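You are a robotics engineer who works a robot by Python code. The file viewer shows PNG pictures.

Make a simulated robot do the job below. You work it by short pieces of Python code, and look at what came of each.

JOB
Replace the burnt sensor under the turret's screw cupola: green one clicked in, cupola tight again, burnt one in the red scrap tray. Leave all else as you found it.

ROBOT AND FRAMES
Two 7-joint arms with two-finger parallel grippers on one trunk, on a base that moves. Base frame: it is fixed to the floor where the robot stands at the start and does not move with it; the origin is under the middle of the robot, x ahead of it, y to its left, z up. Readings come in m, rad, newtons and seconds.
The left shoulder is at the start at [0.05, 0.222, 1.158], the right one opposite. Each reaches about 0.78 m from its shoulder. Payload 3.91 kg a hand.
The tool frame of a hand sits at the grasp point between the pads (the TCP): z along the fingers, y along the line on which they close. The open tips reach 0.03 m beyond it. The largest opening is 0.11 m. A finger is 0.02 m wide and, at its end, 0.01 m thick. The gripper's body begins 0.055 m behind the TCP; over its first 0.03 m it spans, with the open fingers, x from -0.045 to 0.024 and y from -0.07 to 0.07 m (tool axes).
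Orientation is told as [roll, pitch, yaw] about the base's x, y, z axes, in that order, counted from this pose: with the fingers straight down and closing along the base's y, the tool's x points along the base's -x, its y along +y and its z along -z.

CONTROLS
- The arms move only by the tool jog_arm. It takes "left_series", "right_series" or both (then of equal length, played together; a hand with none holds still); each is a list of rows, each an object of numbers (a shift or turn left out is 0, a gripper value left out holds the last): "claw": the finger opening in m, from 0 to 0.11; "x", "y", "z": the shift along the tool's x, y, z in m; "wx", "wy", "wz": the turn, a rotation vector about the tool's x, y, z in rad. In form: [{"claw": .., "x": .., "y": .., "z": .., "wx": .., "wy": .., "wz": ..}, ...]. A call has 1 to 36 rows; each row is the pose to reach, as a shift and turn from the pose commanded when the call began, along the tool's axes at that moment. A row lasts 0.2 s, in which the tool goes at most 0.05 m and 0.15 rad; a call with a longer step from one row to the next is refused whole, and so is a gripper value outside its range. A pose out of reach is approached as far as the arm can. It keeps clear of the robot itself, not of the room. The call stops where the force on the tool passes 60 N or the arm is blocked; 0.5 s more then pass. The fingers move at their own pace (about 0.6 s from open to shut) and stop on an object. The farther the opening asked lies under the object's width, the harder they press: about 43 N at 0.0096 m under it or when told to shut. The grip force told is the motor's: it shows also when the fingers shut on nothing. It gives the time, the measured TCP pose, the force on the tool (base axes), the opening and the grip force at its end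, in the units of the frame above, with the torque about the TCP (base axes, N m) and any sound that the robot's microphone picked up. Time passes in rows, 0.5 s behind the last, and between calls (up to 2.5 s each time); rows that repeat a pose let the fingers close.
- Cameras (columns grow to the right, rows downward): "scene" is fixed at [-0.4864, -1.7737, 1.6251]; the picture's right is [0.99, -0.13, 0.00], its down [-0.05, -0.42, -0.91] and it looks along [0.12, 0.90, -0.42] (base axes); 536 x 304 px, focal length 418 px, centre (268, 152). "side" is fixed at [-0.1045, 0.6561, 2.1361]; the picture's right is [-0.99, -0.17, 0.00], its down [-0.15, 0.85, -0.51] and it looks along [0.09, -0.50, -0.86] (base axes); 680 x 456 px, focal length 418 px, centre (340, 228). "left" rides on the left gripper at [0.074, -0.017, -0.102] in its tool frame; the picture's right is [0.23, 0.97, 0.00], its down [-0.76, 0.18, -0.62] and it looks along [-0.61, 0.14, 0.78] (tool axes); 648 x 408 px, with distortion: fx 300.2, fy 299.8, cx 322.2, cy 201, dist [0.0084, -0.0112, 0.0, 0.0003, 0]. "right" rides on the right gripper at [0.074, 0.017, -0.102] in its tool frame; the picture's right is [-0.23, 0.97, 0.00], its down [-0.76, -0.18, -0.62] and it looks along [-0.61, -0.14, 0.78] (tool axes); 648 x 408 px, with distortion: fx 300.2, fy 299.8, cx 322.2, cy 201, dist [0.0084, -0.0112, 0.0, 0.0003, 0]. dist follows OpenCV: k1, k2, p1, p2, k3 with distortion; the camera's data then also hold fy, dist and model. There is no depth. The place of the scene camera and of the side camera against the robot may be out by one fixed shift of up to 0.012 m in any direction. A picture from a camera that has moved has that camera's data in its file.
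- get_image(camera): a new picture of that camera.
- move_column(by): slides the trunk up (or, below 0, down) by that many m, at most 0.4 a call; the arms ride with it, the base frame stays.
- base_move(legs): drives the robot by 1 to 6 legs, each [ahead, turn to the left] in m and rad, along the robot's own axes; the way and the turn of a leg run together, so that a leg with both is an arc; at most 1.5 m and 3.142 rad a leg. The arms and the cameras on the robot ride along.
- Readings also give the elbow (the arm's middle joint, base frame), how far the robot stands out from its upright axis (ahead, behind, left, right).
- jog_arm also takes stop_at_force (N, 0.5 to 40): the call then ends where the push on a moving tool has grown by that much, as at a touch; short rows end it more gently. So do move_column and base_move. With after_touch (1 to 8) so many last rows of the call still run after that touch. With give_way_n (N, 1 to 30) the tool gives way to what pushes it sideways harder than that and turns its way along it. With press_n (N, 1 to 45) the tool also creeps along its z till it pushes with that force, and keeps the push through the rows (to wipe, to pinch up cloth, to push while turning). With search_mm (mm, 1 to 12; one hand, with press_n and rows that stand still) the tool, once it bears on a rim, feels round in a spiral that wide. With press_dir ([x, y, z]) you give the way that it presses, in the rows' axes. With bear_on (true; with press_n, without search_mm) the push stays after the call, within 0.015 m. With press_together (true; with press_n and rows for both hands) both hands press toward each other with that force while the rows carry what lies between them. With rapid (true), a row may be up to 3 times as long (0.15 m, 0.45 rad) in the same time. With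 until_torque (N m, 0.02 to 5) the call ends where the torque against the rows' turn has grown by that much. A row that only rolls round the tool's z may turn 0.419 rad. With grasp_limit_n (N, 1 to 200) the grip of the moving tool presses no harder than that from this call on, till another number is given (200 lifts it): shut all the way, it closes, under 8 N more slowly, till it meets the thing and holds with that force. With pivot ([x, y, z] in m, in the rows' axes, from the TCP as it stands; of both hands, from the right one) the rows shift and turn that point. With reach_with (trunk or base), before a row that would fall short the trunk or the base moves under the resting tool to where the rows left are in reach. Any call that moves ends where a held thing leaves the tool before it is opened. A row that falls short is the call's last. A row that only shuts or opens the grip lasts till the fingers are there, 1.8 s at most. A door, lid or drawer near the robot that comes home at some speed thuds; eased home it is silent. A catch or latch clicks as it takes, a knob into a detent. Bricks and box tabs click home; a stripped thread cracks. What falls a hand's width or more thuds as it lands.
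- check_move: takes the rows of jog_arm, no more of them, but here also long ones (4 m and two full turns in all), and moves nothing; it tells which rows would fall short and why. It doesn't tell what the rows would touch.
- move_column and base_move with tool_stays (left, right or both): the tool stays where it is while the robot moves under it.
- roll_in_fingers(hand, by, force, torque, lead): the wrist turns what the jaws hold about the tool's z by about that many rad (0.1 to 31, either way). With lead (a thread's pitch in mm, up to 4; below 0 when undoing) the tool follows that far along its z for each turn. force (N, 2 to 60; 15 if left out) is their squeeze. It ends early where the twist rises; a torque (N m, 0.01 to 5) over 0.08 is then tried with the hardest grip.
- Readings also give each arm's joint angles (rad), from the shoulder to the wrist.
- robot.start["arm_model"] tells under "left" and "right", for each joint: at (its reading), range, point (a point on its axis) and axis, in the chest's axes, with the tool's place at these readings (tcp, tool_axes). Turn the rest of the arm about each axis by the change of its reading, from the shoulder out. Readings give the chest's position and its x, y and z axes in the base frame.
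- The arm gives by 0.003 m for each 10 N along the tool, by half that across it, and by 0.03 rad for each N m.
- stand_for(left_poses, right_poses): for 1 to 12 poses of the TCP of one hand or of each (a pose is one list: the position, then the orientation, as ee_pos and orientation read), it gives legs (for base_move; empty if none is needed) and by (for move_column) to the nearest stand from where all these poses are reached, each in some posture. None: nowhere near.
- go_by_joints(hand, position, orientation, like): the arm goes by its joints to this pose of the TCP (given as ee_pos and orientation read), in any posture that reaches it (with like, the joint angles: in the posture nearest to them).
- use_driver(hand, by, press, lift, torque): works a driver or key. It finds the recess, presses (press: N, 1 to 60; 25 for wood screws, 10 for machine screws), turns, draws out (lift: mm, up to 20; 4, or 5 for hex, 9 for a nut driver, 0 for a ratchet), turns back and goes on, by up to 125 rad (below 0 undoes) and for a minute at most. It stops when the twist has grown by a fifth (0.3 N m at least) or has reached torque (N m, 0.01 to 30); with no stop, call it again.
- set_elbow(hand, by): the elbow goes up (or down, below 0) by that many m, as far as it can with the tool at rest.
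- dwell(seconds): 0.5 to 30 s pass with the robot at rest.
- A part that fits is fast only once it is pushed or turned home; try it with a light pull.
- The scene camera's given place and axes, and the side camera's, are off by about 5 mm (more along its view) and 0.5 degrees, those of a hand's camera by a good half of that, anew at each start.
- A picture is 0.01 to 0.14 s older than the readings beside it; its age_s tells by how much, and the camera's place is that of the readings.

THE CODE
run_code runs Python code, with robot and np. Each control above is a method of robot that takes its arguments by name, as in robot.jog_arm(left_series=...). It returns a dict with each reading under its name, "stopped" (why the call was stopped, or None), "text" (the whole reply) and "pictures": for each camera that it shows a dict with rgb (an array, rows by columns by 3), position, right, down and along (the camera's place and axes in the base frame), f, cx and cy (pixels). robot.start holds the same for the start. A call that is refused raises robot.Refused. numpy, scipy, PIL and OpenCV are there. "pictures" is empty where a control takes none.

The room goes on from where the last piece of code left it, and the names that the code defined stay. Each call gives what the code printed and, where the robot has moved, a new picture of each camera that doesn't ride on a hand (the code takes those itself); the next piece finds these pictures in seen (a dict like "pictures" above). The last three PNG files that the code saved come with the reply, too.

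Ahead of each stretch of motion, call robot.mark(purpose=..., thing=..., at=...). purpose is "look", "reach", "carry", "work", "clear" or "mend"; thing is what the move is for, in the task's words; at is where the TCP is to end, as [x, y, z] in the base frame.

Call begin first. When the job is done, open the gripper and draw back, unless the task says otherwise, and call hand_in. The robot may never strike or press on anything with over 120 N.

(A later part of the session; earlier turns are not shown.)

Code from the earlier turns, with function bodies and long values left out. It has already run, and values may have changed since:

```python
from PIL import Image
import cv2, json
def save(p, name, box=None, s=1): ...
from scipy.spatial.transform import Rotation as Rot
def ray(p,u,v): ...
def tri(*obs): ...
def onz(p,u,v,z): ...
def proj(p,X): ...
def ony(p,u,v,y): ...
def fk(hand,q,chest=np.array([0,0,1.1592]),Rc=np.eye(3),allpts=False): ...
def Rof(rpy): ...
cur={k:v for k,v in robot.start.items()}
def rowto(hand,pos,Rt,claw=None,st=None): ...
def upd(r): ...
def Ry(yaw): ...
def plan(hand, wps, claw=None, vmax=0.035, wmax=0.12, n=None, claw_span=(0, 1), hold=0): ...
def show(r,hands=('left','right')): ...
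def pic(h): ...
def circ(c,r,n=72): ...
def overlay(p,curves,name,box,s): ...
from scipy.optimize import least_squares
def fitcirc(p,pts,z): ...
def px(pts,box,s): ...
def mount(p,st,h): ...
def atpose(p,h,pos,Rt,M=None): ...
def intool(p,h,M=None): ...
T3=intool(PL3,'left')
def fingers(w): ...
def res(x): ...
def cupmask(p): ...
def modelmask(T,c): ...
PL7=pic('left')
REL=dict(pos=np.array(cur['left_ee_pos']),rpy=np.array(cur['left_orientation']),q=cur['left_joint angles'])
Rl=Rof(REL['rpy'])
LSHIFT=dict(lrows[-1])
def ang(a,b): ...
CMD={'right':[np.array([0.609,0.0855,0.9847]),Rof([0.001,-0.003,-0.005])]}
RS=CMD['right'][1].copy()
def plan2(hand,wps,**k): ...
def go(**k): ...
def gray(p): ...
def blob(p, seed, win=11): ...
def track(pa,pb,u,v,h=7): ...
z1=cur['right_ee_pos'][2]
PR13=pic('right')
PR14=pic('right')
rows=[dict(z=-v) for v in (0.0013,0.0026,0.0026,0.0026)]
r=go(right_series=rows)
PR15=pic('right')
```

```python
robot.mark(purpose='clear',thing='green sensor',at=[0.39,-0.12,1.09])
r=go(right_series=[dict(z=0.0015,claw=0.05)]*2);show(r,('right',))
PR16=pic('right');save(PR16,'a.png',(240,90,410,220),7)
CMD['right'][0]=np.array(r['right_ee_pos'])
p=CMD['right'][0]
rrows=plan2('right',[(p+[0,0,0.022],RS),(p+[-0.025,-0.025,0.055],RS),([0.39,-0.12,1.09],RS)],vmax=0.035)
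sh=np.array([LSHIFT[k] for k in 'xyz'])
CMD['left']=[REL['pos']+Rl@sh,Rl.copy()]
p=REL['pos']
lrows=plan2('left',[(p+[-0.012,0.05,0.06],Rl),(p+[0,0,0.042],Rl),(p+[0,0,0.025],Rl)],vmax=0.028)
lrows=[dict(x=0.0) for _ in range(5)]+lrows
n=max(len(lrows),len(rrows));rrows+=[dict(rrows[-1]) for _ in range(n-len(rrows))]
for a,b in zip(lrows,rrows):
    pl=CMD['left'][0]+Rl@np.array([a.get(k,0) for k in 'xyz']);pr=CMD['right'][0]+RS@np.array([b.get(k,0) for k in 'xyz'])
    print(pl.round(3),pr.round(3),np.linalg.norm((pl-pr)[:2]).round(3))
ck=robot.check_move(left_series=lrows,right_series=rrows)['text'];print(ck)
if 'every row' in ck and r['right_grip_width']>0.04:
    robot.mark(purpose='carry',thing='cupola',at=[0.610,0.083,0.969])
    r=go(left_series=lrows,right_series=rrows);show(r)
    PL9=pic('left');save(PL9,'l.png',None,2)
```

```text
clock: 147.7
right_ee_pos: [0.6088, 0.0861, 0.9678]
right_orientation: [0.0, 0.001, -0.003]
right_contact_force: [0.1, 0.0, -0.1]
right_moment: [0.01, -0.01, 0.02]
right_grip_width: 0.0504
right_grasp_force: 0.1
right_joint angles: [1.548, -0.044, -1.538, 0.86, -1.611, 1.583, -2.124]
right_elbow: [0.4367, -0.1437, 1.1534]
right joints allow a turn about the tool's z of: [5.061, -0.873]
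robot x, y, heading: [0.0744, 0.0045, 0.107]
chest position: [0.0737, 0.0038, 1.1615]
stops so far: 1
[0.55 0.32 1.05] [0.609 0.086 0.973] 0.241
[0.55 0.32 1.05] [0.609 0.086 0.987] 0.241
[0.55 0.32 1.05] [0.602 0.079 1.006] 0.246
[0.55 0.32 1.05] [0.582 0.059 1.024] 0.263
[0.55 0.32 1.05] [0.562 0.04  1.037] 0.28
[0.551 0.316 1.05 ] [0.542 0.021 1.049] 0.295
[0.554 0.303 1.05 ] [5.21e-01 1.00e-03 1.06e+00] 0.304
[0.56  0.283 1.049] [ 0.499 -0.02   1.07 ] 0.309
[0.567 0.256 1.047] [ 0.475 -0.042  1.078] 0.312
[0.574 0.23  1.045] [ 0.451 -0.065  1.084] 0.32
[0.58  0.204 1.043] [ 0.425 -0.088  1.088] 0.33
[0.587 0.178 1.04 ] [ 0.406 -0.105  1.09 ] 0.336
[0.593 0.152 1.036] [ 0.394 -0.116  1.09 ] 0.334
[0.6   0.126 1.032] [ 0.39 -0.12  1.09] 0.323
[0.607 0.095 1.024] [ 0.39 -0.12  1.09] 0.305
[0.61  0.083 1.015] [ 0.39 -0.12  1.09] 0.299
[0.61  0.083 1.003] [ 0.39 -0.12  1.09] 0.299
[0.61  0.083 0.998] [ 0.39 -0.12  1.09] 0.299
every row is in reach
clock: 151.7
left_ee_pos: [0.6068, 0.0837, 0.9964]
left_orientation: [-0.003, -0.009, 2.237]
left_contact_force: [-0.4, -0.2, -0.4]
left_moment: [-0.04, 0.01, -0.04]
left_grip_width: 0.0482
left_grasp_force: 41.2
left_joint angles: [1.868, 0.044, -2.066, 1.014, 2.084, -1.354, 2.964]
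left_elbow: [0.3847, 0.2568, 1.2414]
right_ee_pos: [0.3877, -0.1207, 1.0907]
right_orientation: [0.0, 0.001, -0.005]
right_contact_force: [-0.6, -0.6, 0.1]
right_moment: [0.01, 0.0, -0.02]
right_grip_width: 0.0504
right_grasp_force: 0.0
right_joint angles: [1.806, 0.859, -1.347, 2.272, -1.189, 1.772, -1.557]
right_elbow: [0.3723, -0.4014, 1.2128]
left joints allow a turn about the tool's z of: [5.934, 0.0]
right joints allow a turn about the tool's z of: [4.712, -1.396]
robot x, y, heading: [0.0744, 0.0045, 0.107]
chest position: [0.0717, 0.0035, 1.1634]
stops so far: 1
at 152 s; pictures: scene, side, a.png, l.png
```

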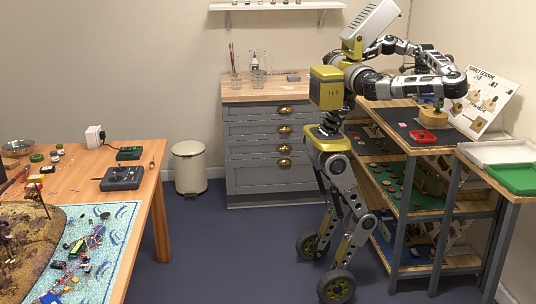

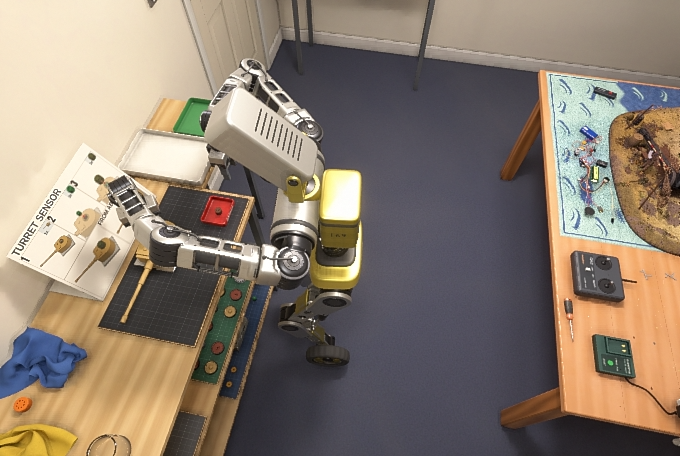

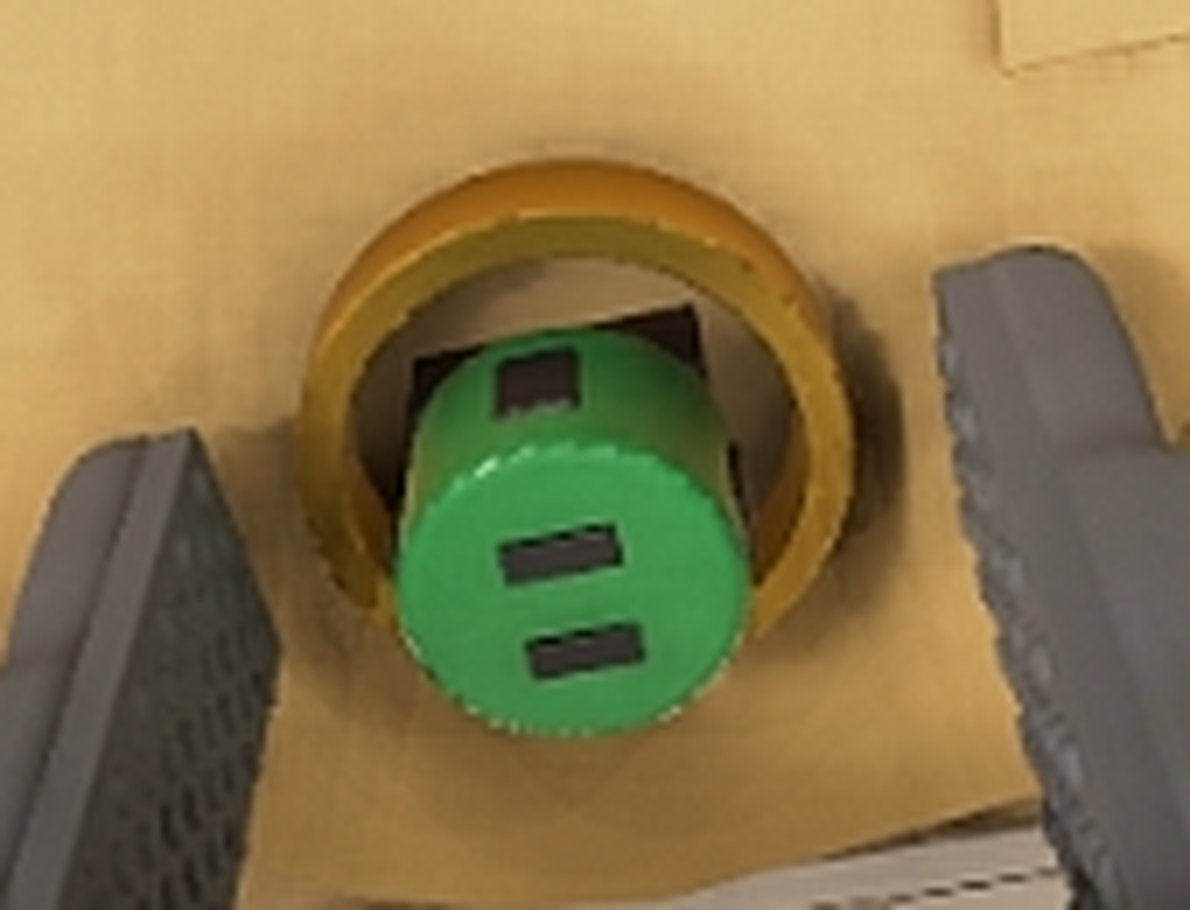

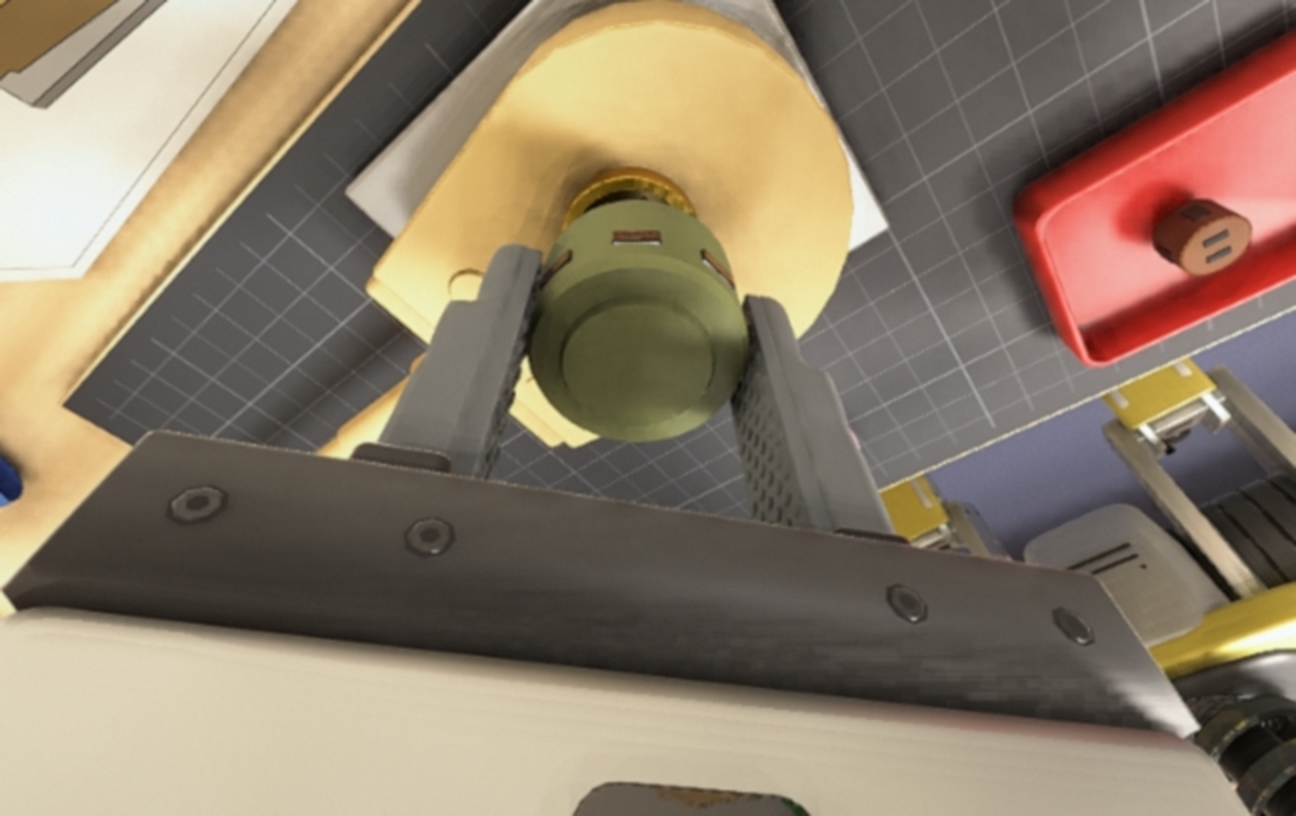

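```python
def rect(p,z,xr=(-0.16,0.08),yr=(-0.17,0.19),s=0.0005):
    xs=np.arange(*xr,s);ys=np.arange(*yr,s);Xg,Yg=np.meshgrid(xs,ys,indexing='ij')
    uv=proj(T3,np.c_[Xg.ravel(),Yg.ravel(),np.full(Xg.size,z)]).astype(np.float32).reshape(*Xg.shape,2)
    return cv2.remap(p['rgb'],uv[...,0],uv[...,1],cv2.INTER_CUBIC),xs,ys
A,xs,ys=rect(PL7,0.113);Bm,_,_=rect(PL9,0.138)
def hp(im):
    g=cv2.cvtColor(im,cv2.COLOR_RGB2GRAY).astype(np.float32);return np.clip(cv2.GaussianBlur(g,(0,0),1)-cv2.GaussianBlur(g,(0,0),5),-6,6)
a,b_=hp(A),hp(Bm)
def loc(x,y,h=45,m=12):
    i=int((x-xs[0])/0.0005);j=int((y-ys[0])/0.0005)
    c=cv2.matchTemplate(b_[i-h-m:i+h+m,j-h-m:j+h+m],a[i-h:i+h,j-h:j+h],cv2.TM_CCOEFF_NORMED);_,mx,_,l=cv2.minMaxLoc(c)
    return (l[1]-m)*0.0005,(l[0]-m)*0.0005,round(mx,2)
for x,y in [(0.0,0.11),(0.03,0.10),(-0.05,0.12),(-0.08,0.13),(-0.02,-0.12),(-0.06,-0.13),(0.0,-0.1)]: print((x,y),loc(x,y))
Image.fromarray(np.hstack([A,Bm])).save('a.png')
c=[-0.0003,-0.0015]
overlay(intool(PL9,'left'),[(circ(c+[0.0605],0.02),'red'),(circ(c+[0.0715],0.02),'blue'),(circ(c+[0.0605],0.0165),'cyan')],'b.png',(260,70,380,160),9)
```

```text
(0.0, 0.11) (0.0015, -0.0025, 0.72)
(0.03, 0.1) (0.0015, -0.0025, 0.88)
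(-0.05, 0.12) (0.0015, -0.002, 0.53)
(-0.08, 0.13) (0.002, -0.002, 0.77)
(-0.02, -0.12) (0.002, -0.0015, 0.96)
(-0.06, -0.13) (0.0015, -0.002, 0.94)
(0.0, -0.1) (0.0015, -0.002, 0.96)
at 152 s; pictures: a.png, b.png
```

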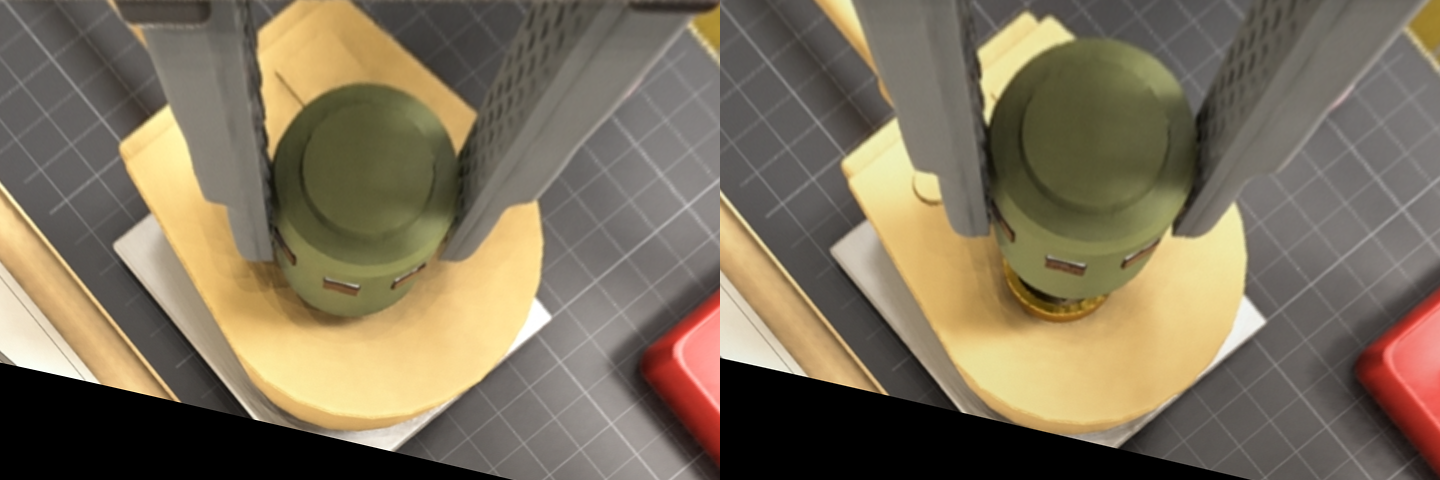

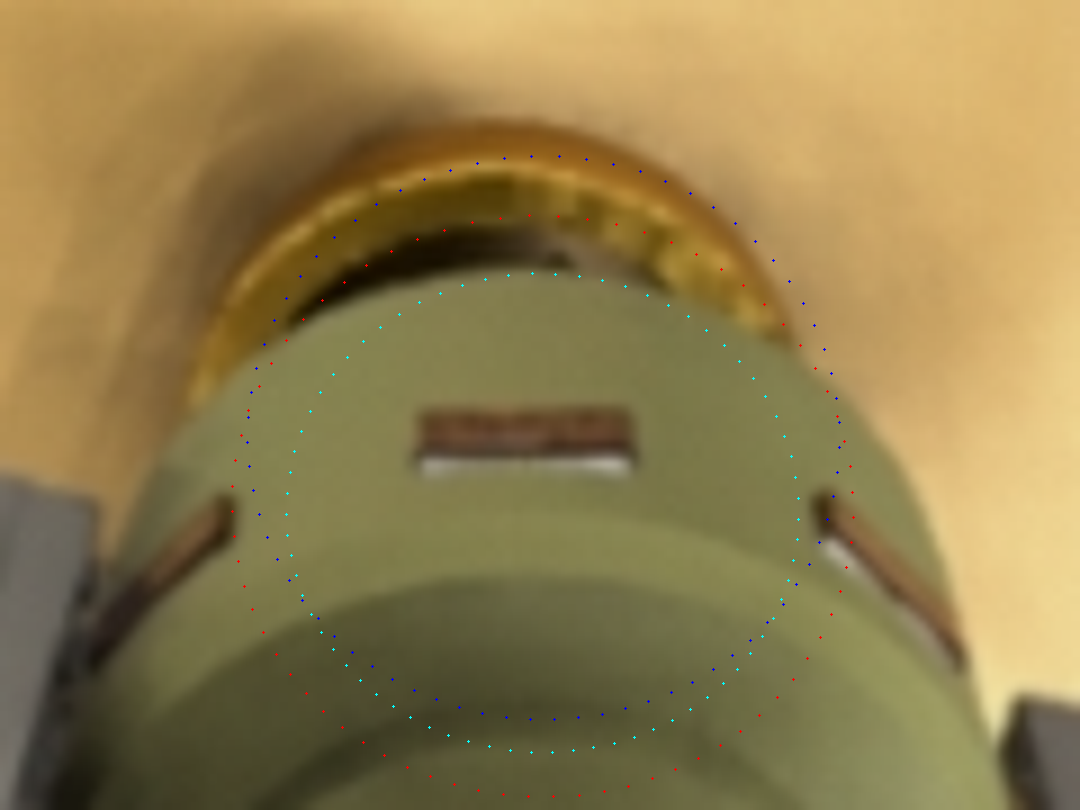

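```python
zs=[0.002,0.005,0.009,0.013,0.017,0.020,0.022,0.024,0.026,0.028,0.030,0.032,0.034]
rows=[dict(x=0.0015*min(1,z/0.005),y=-0.002*min(1,z/0.005),z=z) for z in zs]
r=go(left_series=rows,stop_at_force=5);show(r,('left',))
PL10=pic('left');save(PL10,'l.png',None,2)
A,xs,ys=rect(PL7,0.113);Bm,_,_=rect(PL10,0.113+r['left_ee_pos'][2]-0.973);a,b_=hp(A),hp(Bm)
for x,y in [(0.0,0.11),(0.03,0.10),(-0.08,0.13),(-0.02,-0.12),(-0.06,-0.13),(0.0,-0.1)]: print((x,y),loc(x,y))
```

```text
clock: 154.7
left_ee_pos: [0.6136, 0.0849, 0.9727]
left_orientation: [-0.003, -0.007, 2.237]
left_contact_force: [-1.1, 0.6, 0.3]
left_moment: [-0.03, 0.03, -0.01]
left_grip_width: 0.0482
left_grasp_force: 41.9
left_joint angles: [1.831, 0.024, -2.107, 0.984, 2.093, -1.311, 2.943]
left_elbow: [0.3882, 0.2571, 1.2296]
left joints allow a turn about the tool's z of: [5.934, 0.0]
robot x, y, heading: [0.0744, 0.0045, 0.107]
chest position: [0.0725, 0.0036, 1.1609]
stops so far: 1
stopped in row 12 (left hand): the force on the tool changed by as much as was asked; the commanded pose now lies on the row's line, as far along as the tool got
(0.0, 0.11) (-0.0005, 0.003, 0.9)
(0.03, 0.1) (-0.0005, 0.003, 0.93)
(-0.08, 0.13) (-0.0015, 0.002, 0.7)
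(-0.02, -0.12) (-0.0005, 0.0025, 0.95)
(-0.06, -0.13) (-0.0005, 0.0025, 0.96)
(0.0, -0.1) (0.0, 0.003, 0.97)
at 155 s; pictures: scene, side, l.png
```

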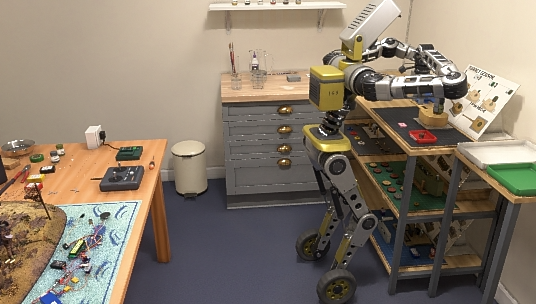

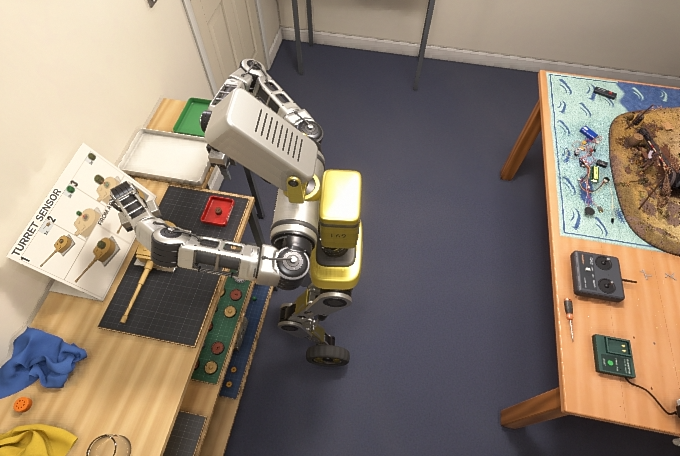

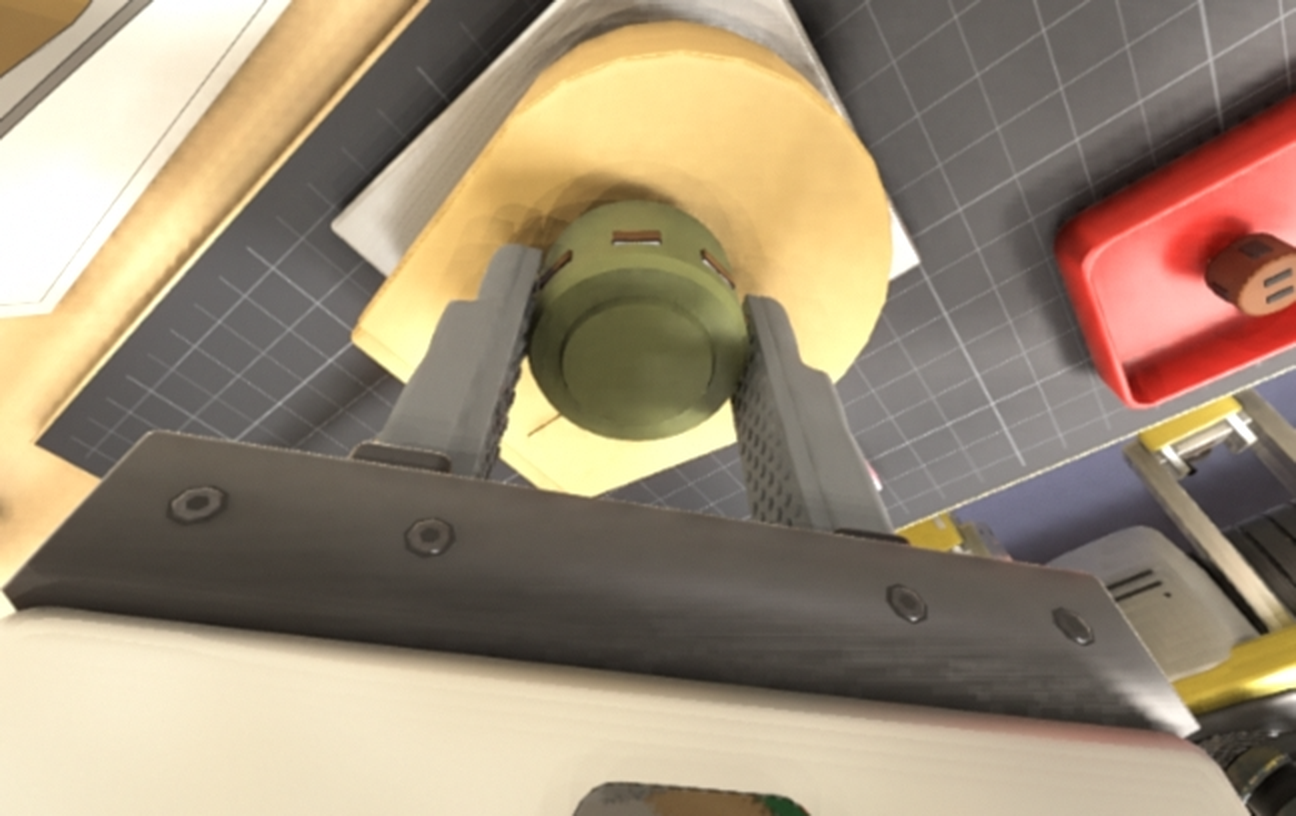

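```python
d=dict(x=-0.0007,y=0.0025)
rows=[dict(x=-0.0003,y=0.0012,z=-0.0005),dict(d,z=-0.0005),dict(d,z=0.0)]+[dict(d,z=0.0012*i) for i in range(1,9)]
r=go(left_series=rows,stop_at_force=6);show(r,('left',))
PL11=pic('left');save(PL11,'l.png',None,2)
def cmp7(P,dz):
    global a,b_
    A,_,_=rect(PL7,0.113);Bm,_,_=rect(P,0.113+dz);a,b_=hp(A),hp(Bm)
    print([loc(x,y) for x,y in [(0.0,0.11),(0.03,0.10),(-0.08,0.13),(-0.02,-0.12),(-0.06,-0.13),(0.0,-0.1)]])
cmp7(PL11,r['left_ee_pos'][2]-0.973)
```

```text
clock: 156.7
left_ee_pos: [0.6097, 0.0851, 0.9673]
left_orientation: [0.002, -0.01, 2.239]
left_contact_force: [-0.4, 2.7, 0.0]
left_moment: [-0.04, -0.03, 0.0]
left_grip_width: 0.0482
left_grasp_force: 41.2
left_joint angles: [1.824, 0.03, -2.105, 0.997, 2.087, -1.306, 2.951]
left_elbow: [0.3873, 0.254, 1.2249]
left joints allow a turn about the tool's z of: [5.934, 0.0]
robot x, y, heading: [0.0744, 0.0045, 0.107]
chest position: [0.0725, 0.0039, 1.1609]
stops so far: 1
stopped in row 8 (left hand): the force on the tool changed by as much as was asked; the commanded pose now lies on the row's line, as far along as the tool got
[(0.0015, -0.0005, 0.85), (0.0015, -0.0005, 0.93), (0.002, -0.0015, 0.87), (0.0015, 0.0005, 0.97), (0.0015, 0.0005, 0.98), (0.0015, 0.0005, 0.97)]
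at 157 s; pictures: scene, side, l.png
```

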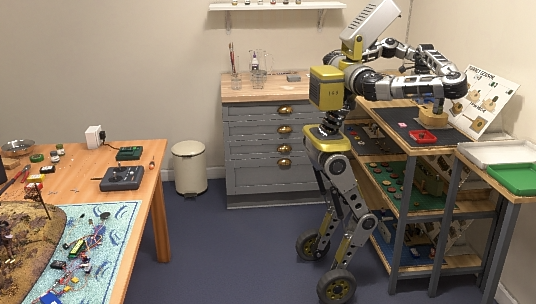

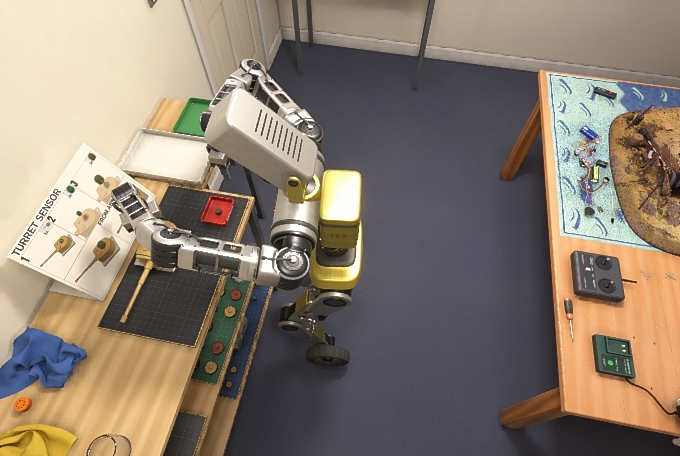

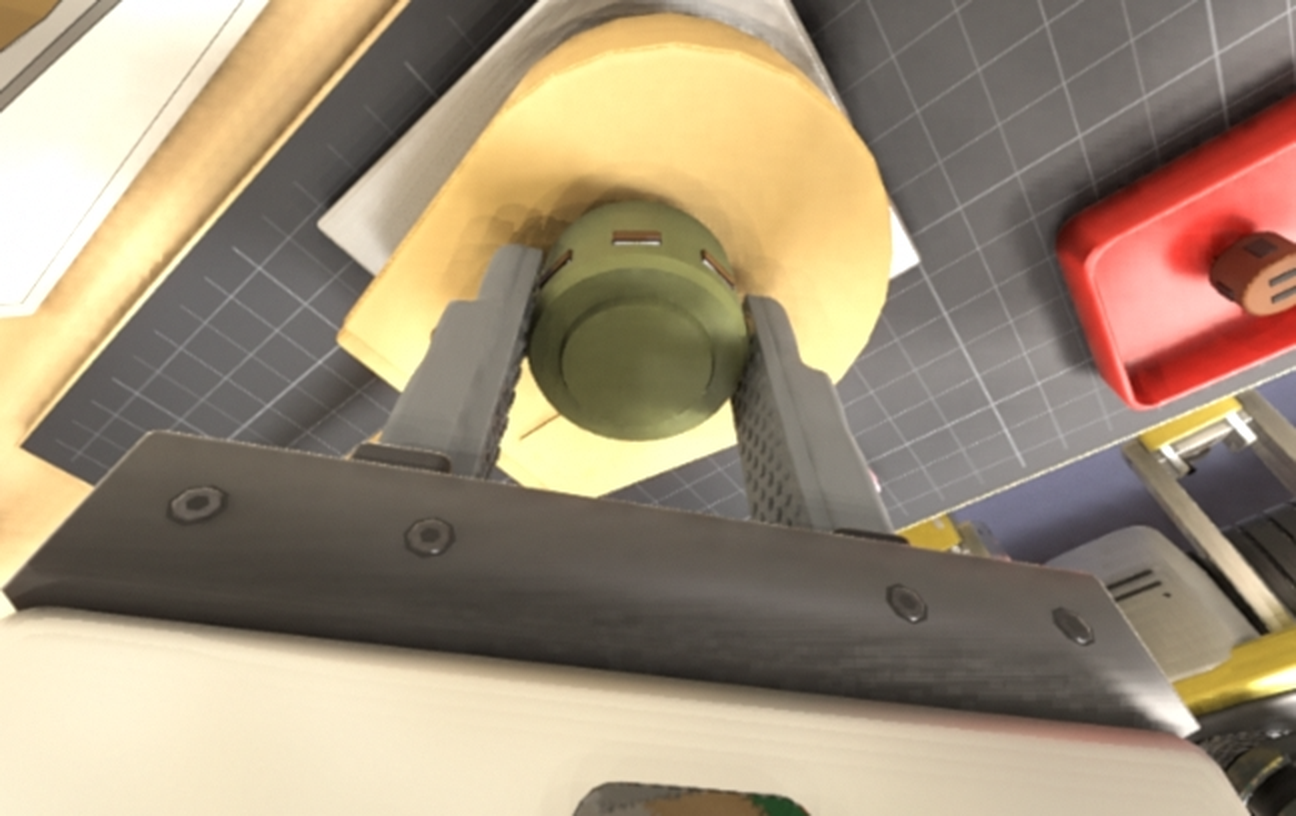

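```python
robot.mark(purpose='work',thing='cupola',at=[0.610,0.084,0.961])
def stroke(total,step=0.33):
    n=int(np.ceil(abs(total)/step*1.18))+1;t=np.arange(1,n+1)/n;a=0.15
    u=np.where(t<a,t*t/(2*a*(1-a)),np.where(t>1-a,1-(1-t)**2/(2*a*(1-a)),(t-a/2)/(1-a)))
    return u*total
rows=[dict(wz=float(w)) for w in stroke(4.7,0.28)]
print(len(rows),robot.check_move(left_series=rows)['text'])
r=upd(robot.jog_arm(left_series=rows,press_n=5,until_torque=0.4));show(r,('left',))
PL12=pic('left');save(PL12,'l.png',None,2)
```

```text
21 every row is in reach
clock: 161.2
left_ee_pos: [0.6093, 0.0852, 0.9661]
left_orientation: [0.001, 0.004, -2.457]
left_contact_force: [0.9, 5.3, 5.2]
left_moment: [-0.5, -0.18, 0.05]
left_grip_width: 0.0482
left_grasp_force: 42.3
left_joint angles: [1.588, 0.11, -1.627, 1.016, 1.607, -1.532, -1.663]
left_elbow: [0.3921, 0.2744, 1.1624]
left joints allow a turn about the tool's z of: [1.222, -4.712]
robot x, y, heading: [0.0744, 0.0045, 0.107]
chest position: [0.0721, 0.0041, 1.161]
stops so far: 1
at 161 s; pictures: scene, side, l.png
```

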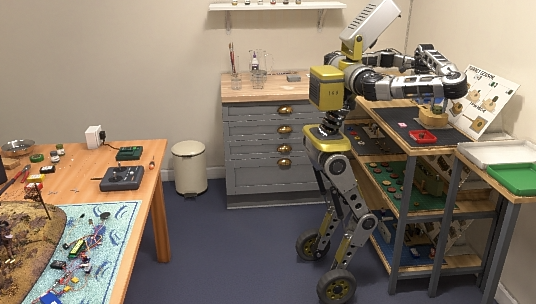

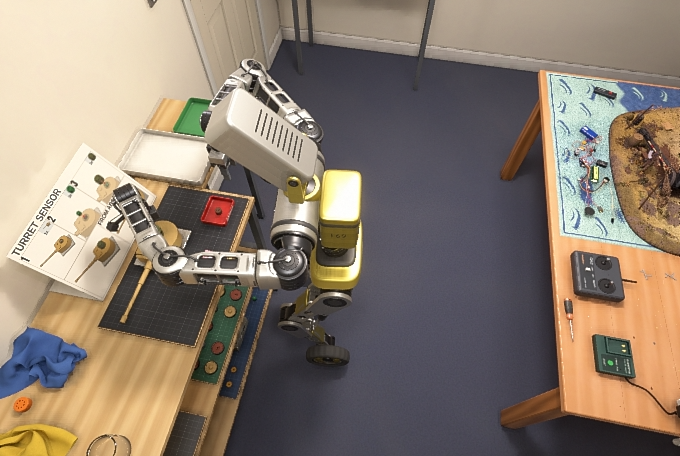

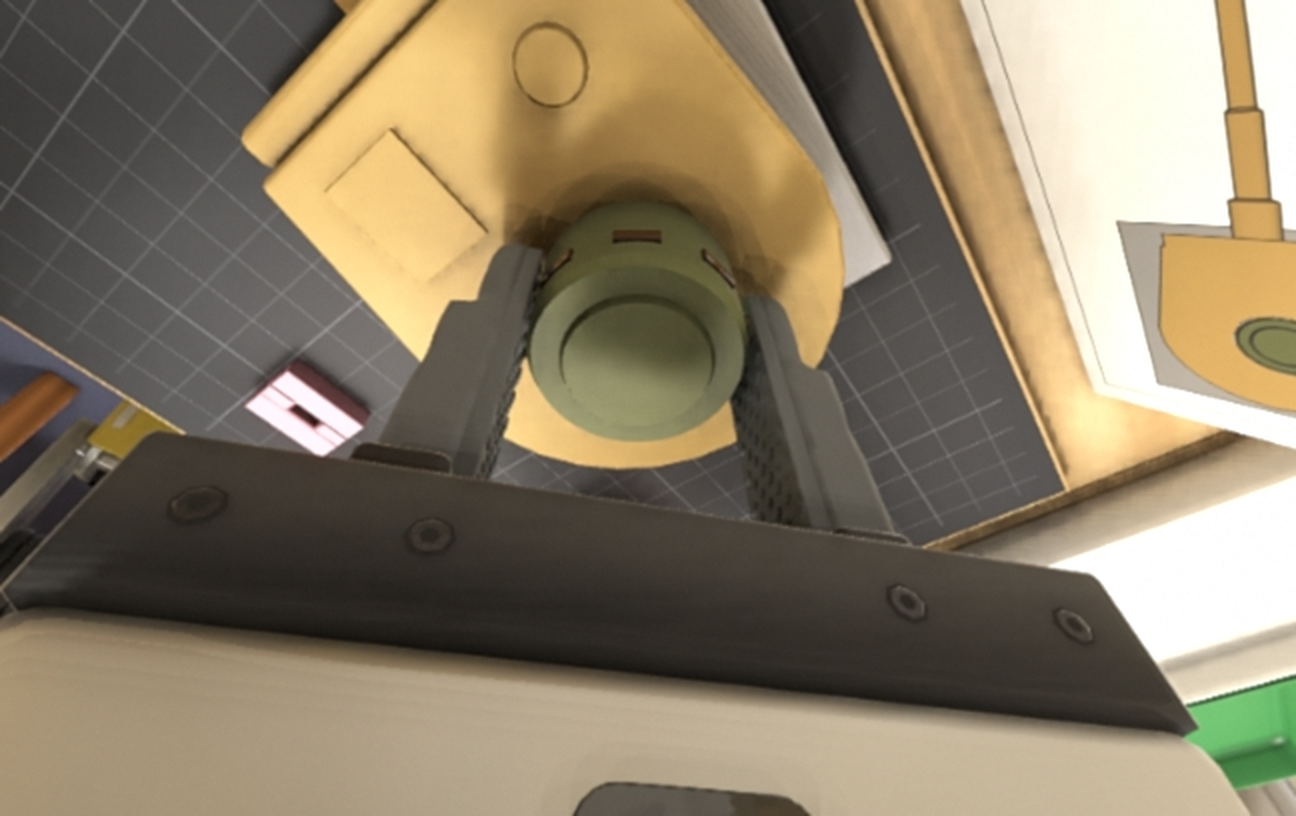

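```python
zc=Rl[:,2];print('commanded axis',zc)
Rnow=Rl@Rot.from_rotvec([0,0,4.7]).as_matrix()
fix=np.cross(zc,[0,0,-1.0])*0.85   # base axes
def back(total,Rnow,shift=(0,0,0),fix=np.zeros(3),claw=0.062):
    ws=stroke(-total,0.36);rows=[]
    f=Rnow.T@fix;d=Rnow.T@np.array(shift,float)
    for i in range(2):
        rows.append(dict(claw=claw,x=d[0]*(i+1)/2,y=d[1]*(i+1)/2,z=d[2]*(i+1)/2,wx=f[0]*(i+1)/2,wy=f[1]*(i+1)/2))
    return rows,[dict(wz=float(w)) for w in ws]
r1,r2=back(4.5,Rnow,shift=(0,0.0003,0.002),fix=fix)
r=upd(robot.jog_arm(left_series=r1));show(r,('left',))
r=upd(robot.jog_arm(left_series=r2));show(r,('left',))
PL13=pic('left');save(PL13,'l.png',None,2)
def cupfit(p):
    m=cupmask(p);s=least_squares(lambda c:modelmask(T3,c)-np.array(m[:3]),[0,0,0.005],x_scale=0.01,jac=lambda c:np.array([(modelmask(T3,c+e*2e-4)-modelmask(T3,c-e*2e-4))/4e-4 for e in np.eye(3)]).T)
    return np.round(m[:3],2),m[3],s.x.round(4)
print(cupfit(PL13))
```

```text
commanded axis [-0.00320344  0.00892945 -0.999955  ]
clock: 161.9
left_ee_pos: [0.6094, 0.0831, 0.9654]
left_orientation: [-0.003, -0.001, -2.468]
left_contact_force: [-0.2, 0.0, 0.1]
left_moment: [0.0, -0.01, 0.02]
left_grip_width: 0.0623
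left_grasp_force: 0.0
left_joint angles: [1.587, 0.105, -1.625, 1.009, 1.613, -1.538, -1.674]
left_elbow: [0.3945, 0.2739, 1.1657]
left joints allow a turn about the tool's z of: [1.222, -4.712]
robot x, y, heading: [0.0744, 0.0044, 0.107]
chest position: [0.0724, 0.0035, 1.1609]
stops so far: 1
clock: 165.5
left_ee_pos: [0.6088, 0.0826, 0.965]
left_orientation: [0.001, 0.003, 2.033]
left_contact_force: [-0.2, -0.3, 0.0]
left_moment: [0.0, 0.01, 0.0]
left_grip_width: 0.0623
left_grasp_force: 0.1
left_joint angles: [1.607, 0.105, -1.674, 1.011, 1.655, -1.504, 2.824]
left_elbow: [0.3896, 0.2766, 1.1731]
left joints allow a turn about the tool's z of: [5.76, -0.175]
robot x, y, heading: [0.0744, 0.0045, 0.107]
chest position: [0.0727, 0.0037, 1.1623]
stops so far: 1
(array([309.09, 185.38, 125.32]), array([229.  , 106.25, 154.5 , 147.  ]), array([ 0.0057, -0.0064, -0.0247]))
at 165 s; pictures: scene, side, l.png
```

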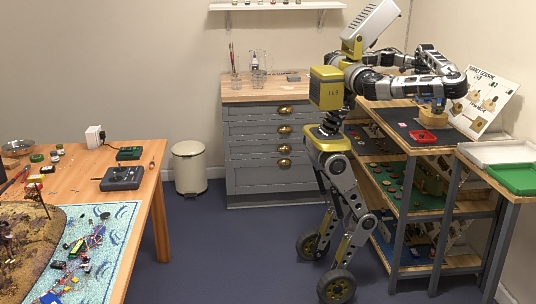

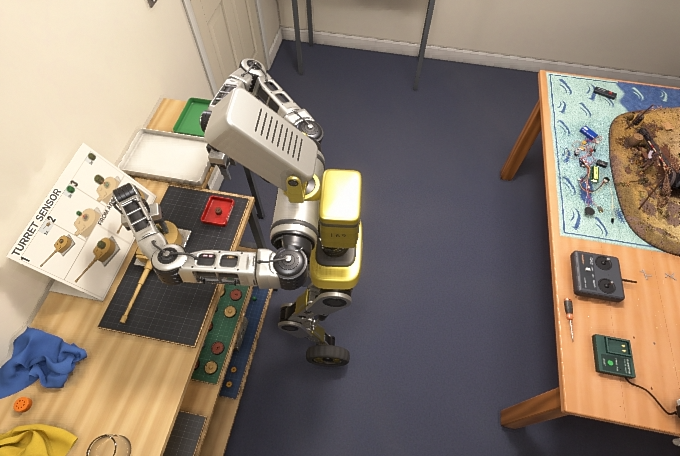

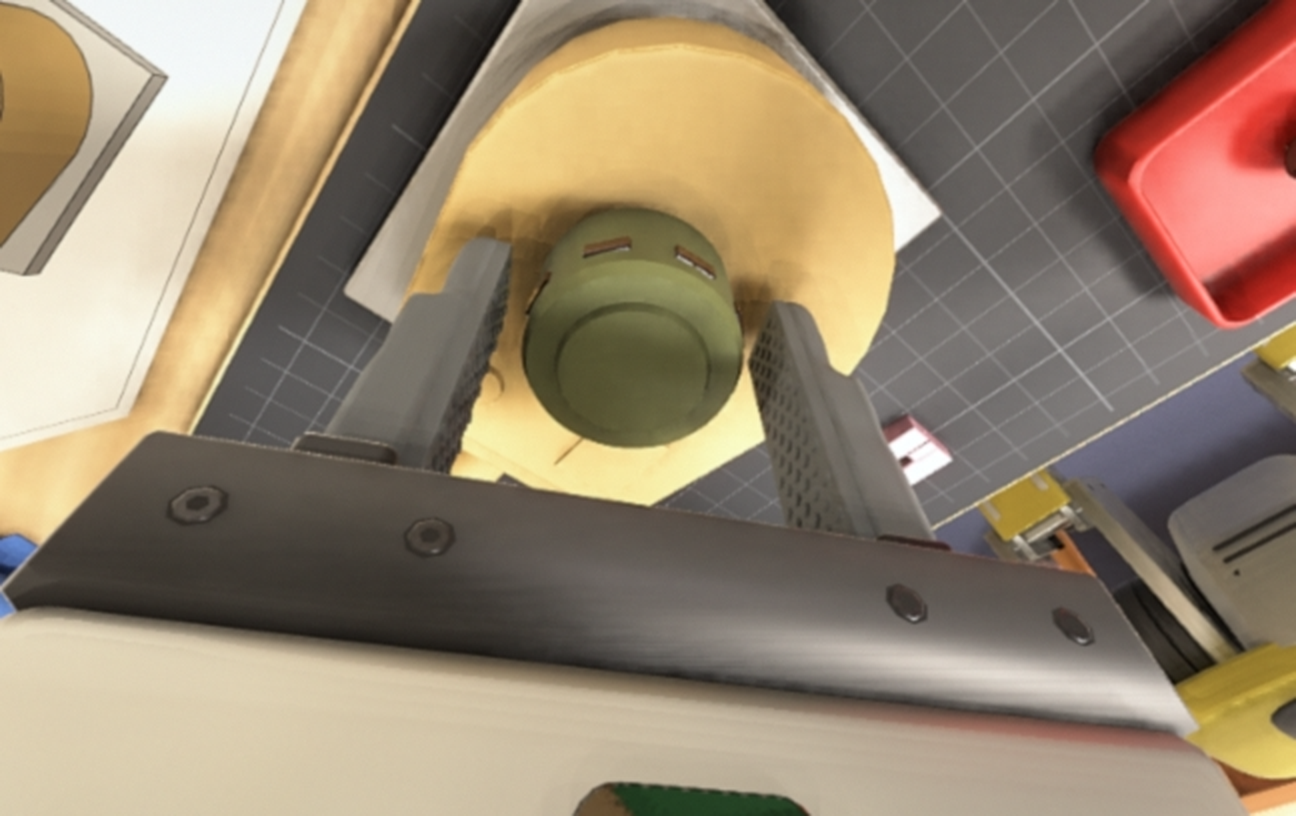

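```python
turned=4.7
d=dict(x=-0.0013,y=-0.0009)
r=upd(robot.jog_arm(left_series=[dict(d,claw=0.056),dict(d,claw=0.0),dict(d,claw=0.0)]));show(r,('left',))
def screw(total,step=0.33,tq=0.35):
    global turned
    y0=cur['left_orientation'][2]
    r=upd(robot.jog_arm(left_series=[dict(wz=float(w)) for w in stroke(total,step)],press_n=3,until_torque=tq))
    dy=(y0-r['left_orientation'][2])%(2*np.pi);turned+=dy;show(r,('left',));print('turned',dy,turned)
    return r
def swing(total):
    r=upd(robot.jog_arm(left_series=[dict(claw=0.062,z=-0.001)]*2))
    r=upd(robot.jog_arm(left_series=[dict(wz=float(w)) for w in stroke(-total,0.36)]));show(r,('left',))
    return r
r=screw(4.7)
if not r['stopped']:
    swing(4.7)
    PL14=pic('left');save(PL14,'l.png',None,2)
```

```text
clock: 166.4
left_ee_pos: [0.611, 0.0851, 0.9641]
left_orientation: [0.001, 0.004, 2.034]
left_contact_force: [4.0, -3.7, 0.0]
left_mean force: [3.45, -2.77, 0.11]
left_moment: [0.06, 0.03, 0.0]
left_grip_width: 0.0489
left_grasp_force: 43.2
left_joint angles: [1.623, 0.108, -1.703, 1.018, 1.682, -1.487, 2.826]
left_elbow: [0.3946, 0.2749, 1.1759]
left joints allow a turn about the tool's z of: [5.76, -0.175]
robot x, y, heading: [0.0745, 0.0045, 0.107]
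chest position: [0.0739, 0.003, 1.163]
stops so far: 1
clock: 170.4
left_ee_pos: [0.609, 0.0862, 0.9628]
left_orientation: [0.002, 0.003, -2.663]
left_contact_force: [2.2, 0.5, 3.6]
left_moment: [0.07, 0.07, 0.07]
left_grip_width: 0.0489
left_grasp_force: 42.9
left_joint angles: [1.515, 0.112, -1.503, 1.014, 1.489, -1.592, -1.874]
left_elbow: [0.3956, 0.2759, 1.1488]
left joints allow a turn about the tool's z of: [1.047, -4.887]
robot x, y, heading: [0.0744, 0.0045, 0.107]
chest position: [0.0733, 0.0044, 1.1625]
stops so far: 1
turned 4.696999999999999 9.396999999999998
clock: 174.7
left_ee_pos: [0.6091, 0.0845, 0.9641]
left_orientation: [-0.003, 0.001, 2.039]
left_contact_force: [-0.1, -0.8, -0.3]
left_moment: [-0.02, -0.02, 0.01]
left_grip_width: 0.0628
left_grasp_force: 0.1
left_joint angles: [1.454, 0.103, -1.382, 1.014, 1.377, -1.658, 2.822]
left_elbow: [0.3916, 0.2744, 1.1328]
left joints allow a turn about the tool's z of: [5.76, -0.175]
robot x, y, heading: [0.0744, 0.0045, 0.107]
chest position: [0.0732, 0.0044, 1.162]
stops so far: 1
at 175 s; pictures: scene, side, l.png
```

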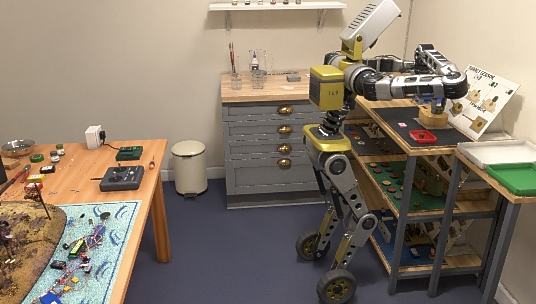

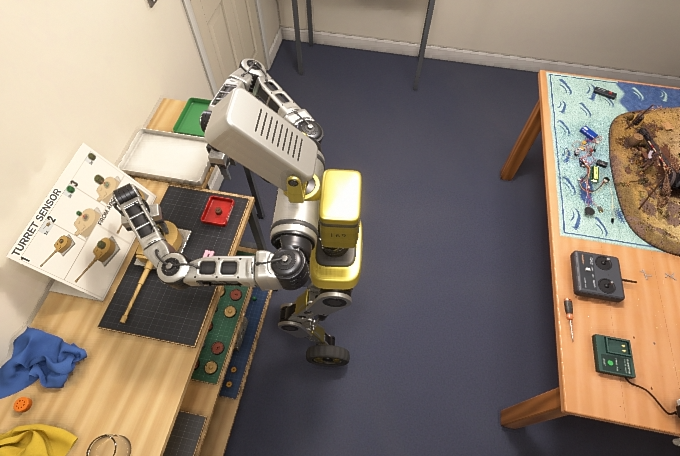

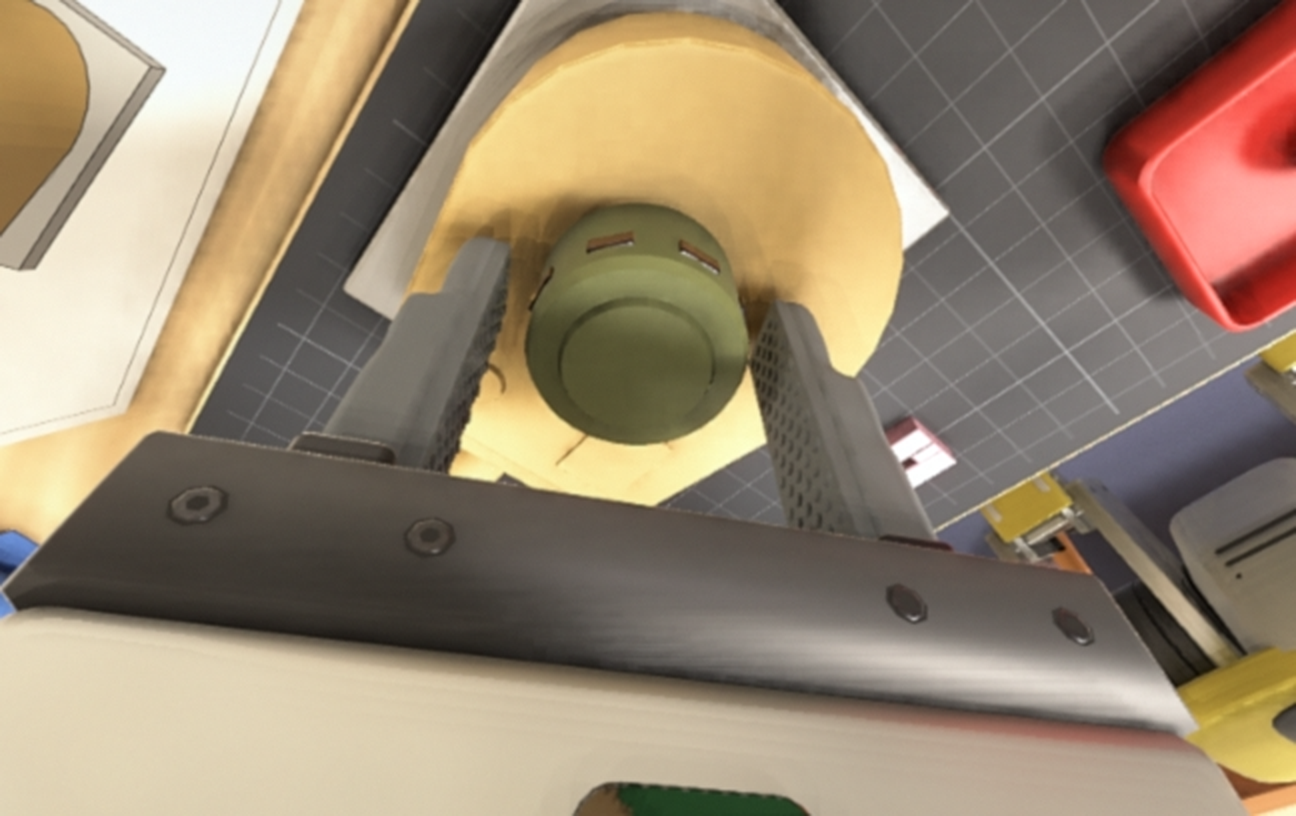

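```python
r=upd(robot.jog_arm(left_series=[dict(claw=0.0)]))
print(r['left_grip_width'],r['left_contact_force'])
r=screw(4.7)
PL15=pic('left');save(PL15,'l.png',None,2)
```

```text
0.0487 [0.4, -0.9, 0.8]
clock: 179.6
left_ee_pos: [0.609, 0.0853, 0.9616]
left_orientation: [-0.001, 0.001, -2.666]
left_contact_force: [0.8, 1.1, 2.7]
left_moment: [0.01, 0.01, 0.02]
left_grip_width: 0.0487
left_grasp_force: 42.7
left_joint angles: [1.463, 0.101, -1.405, 1.007, 1.396, -1.646, -1.885]
left_elbow: [0.3928, 0.273, 1.1356]
left joints allow a turn about the tool's z of: [1.047, -4.887]
robot x, y, heading: [0.0744, 0.0045, 0.107]
chest position: [0.0725, 0.0026, 1.163]
stops so far: 1
turned 4.705 14.101999999999999
at 180 s; pictures: scene, side, l.png
```

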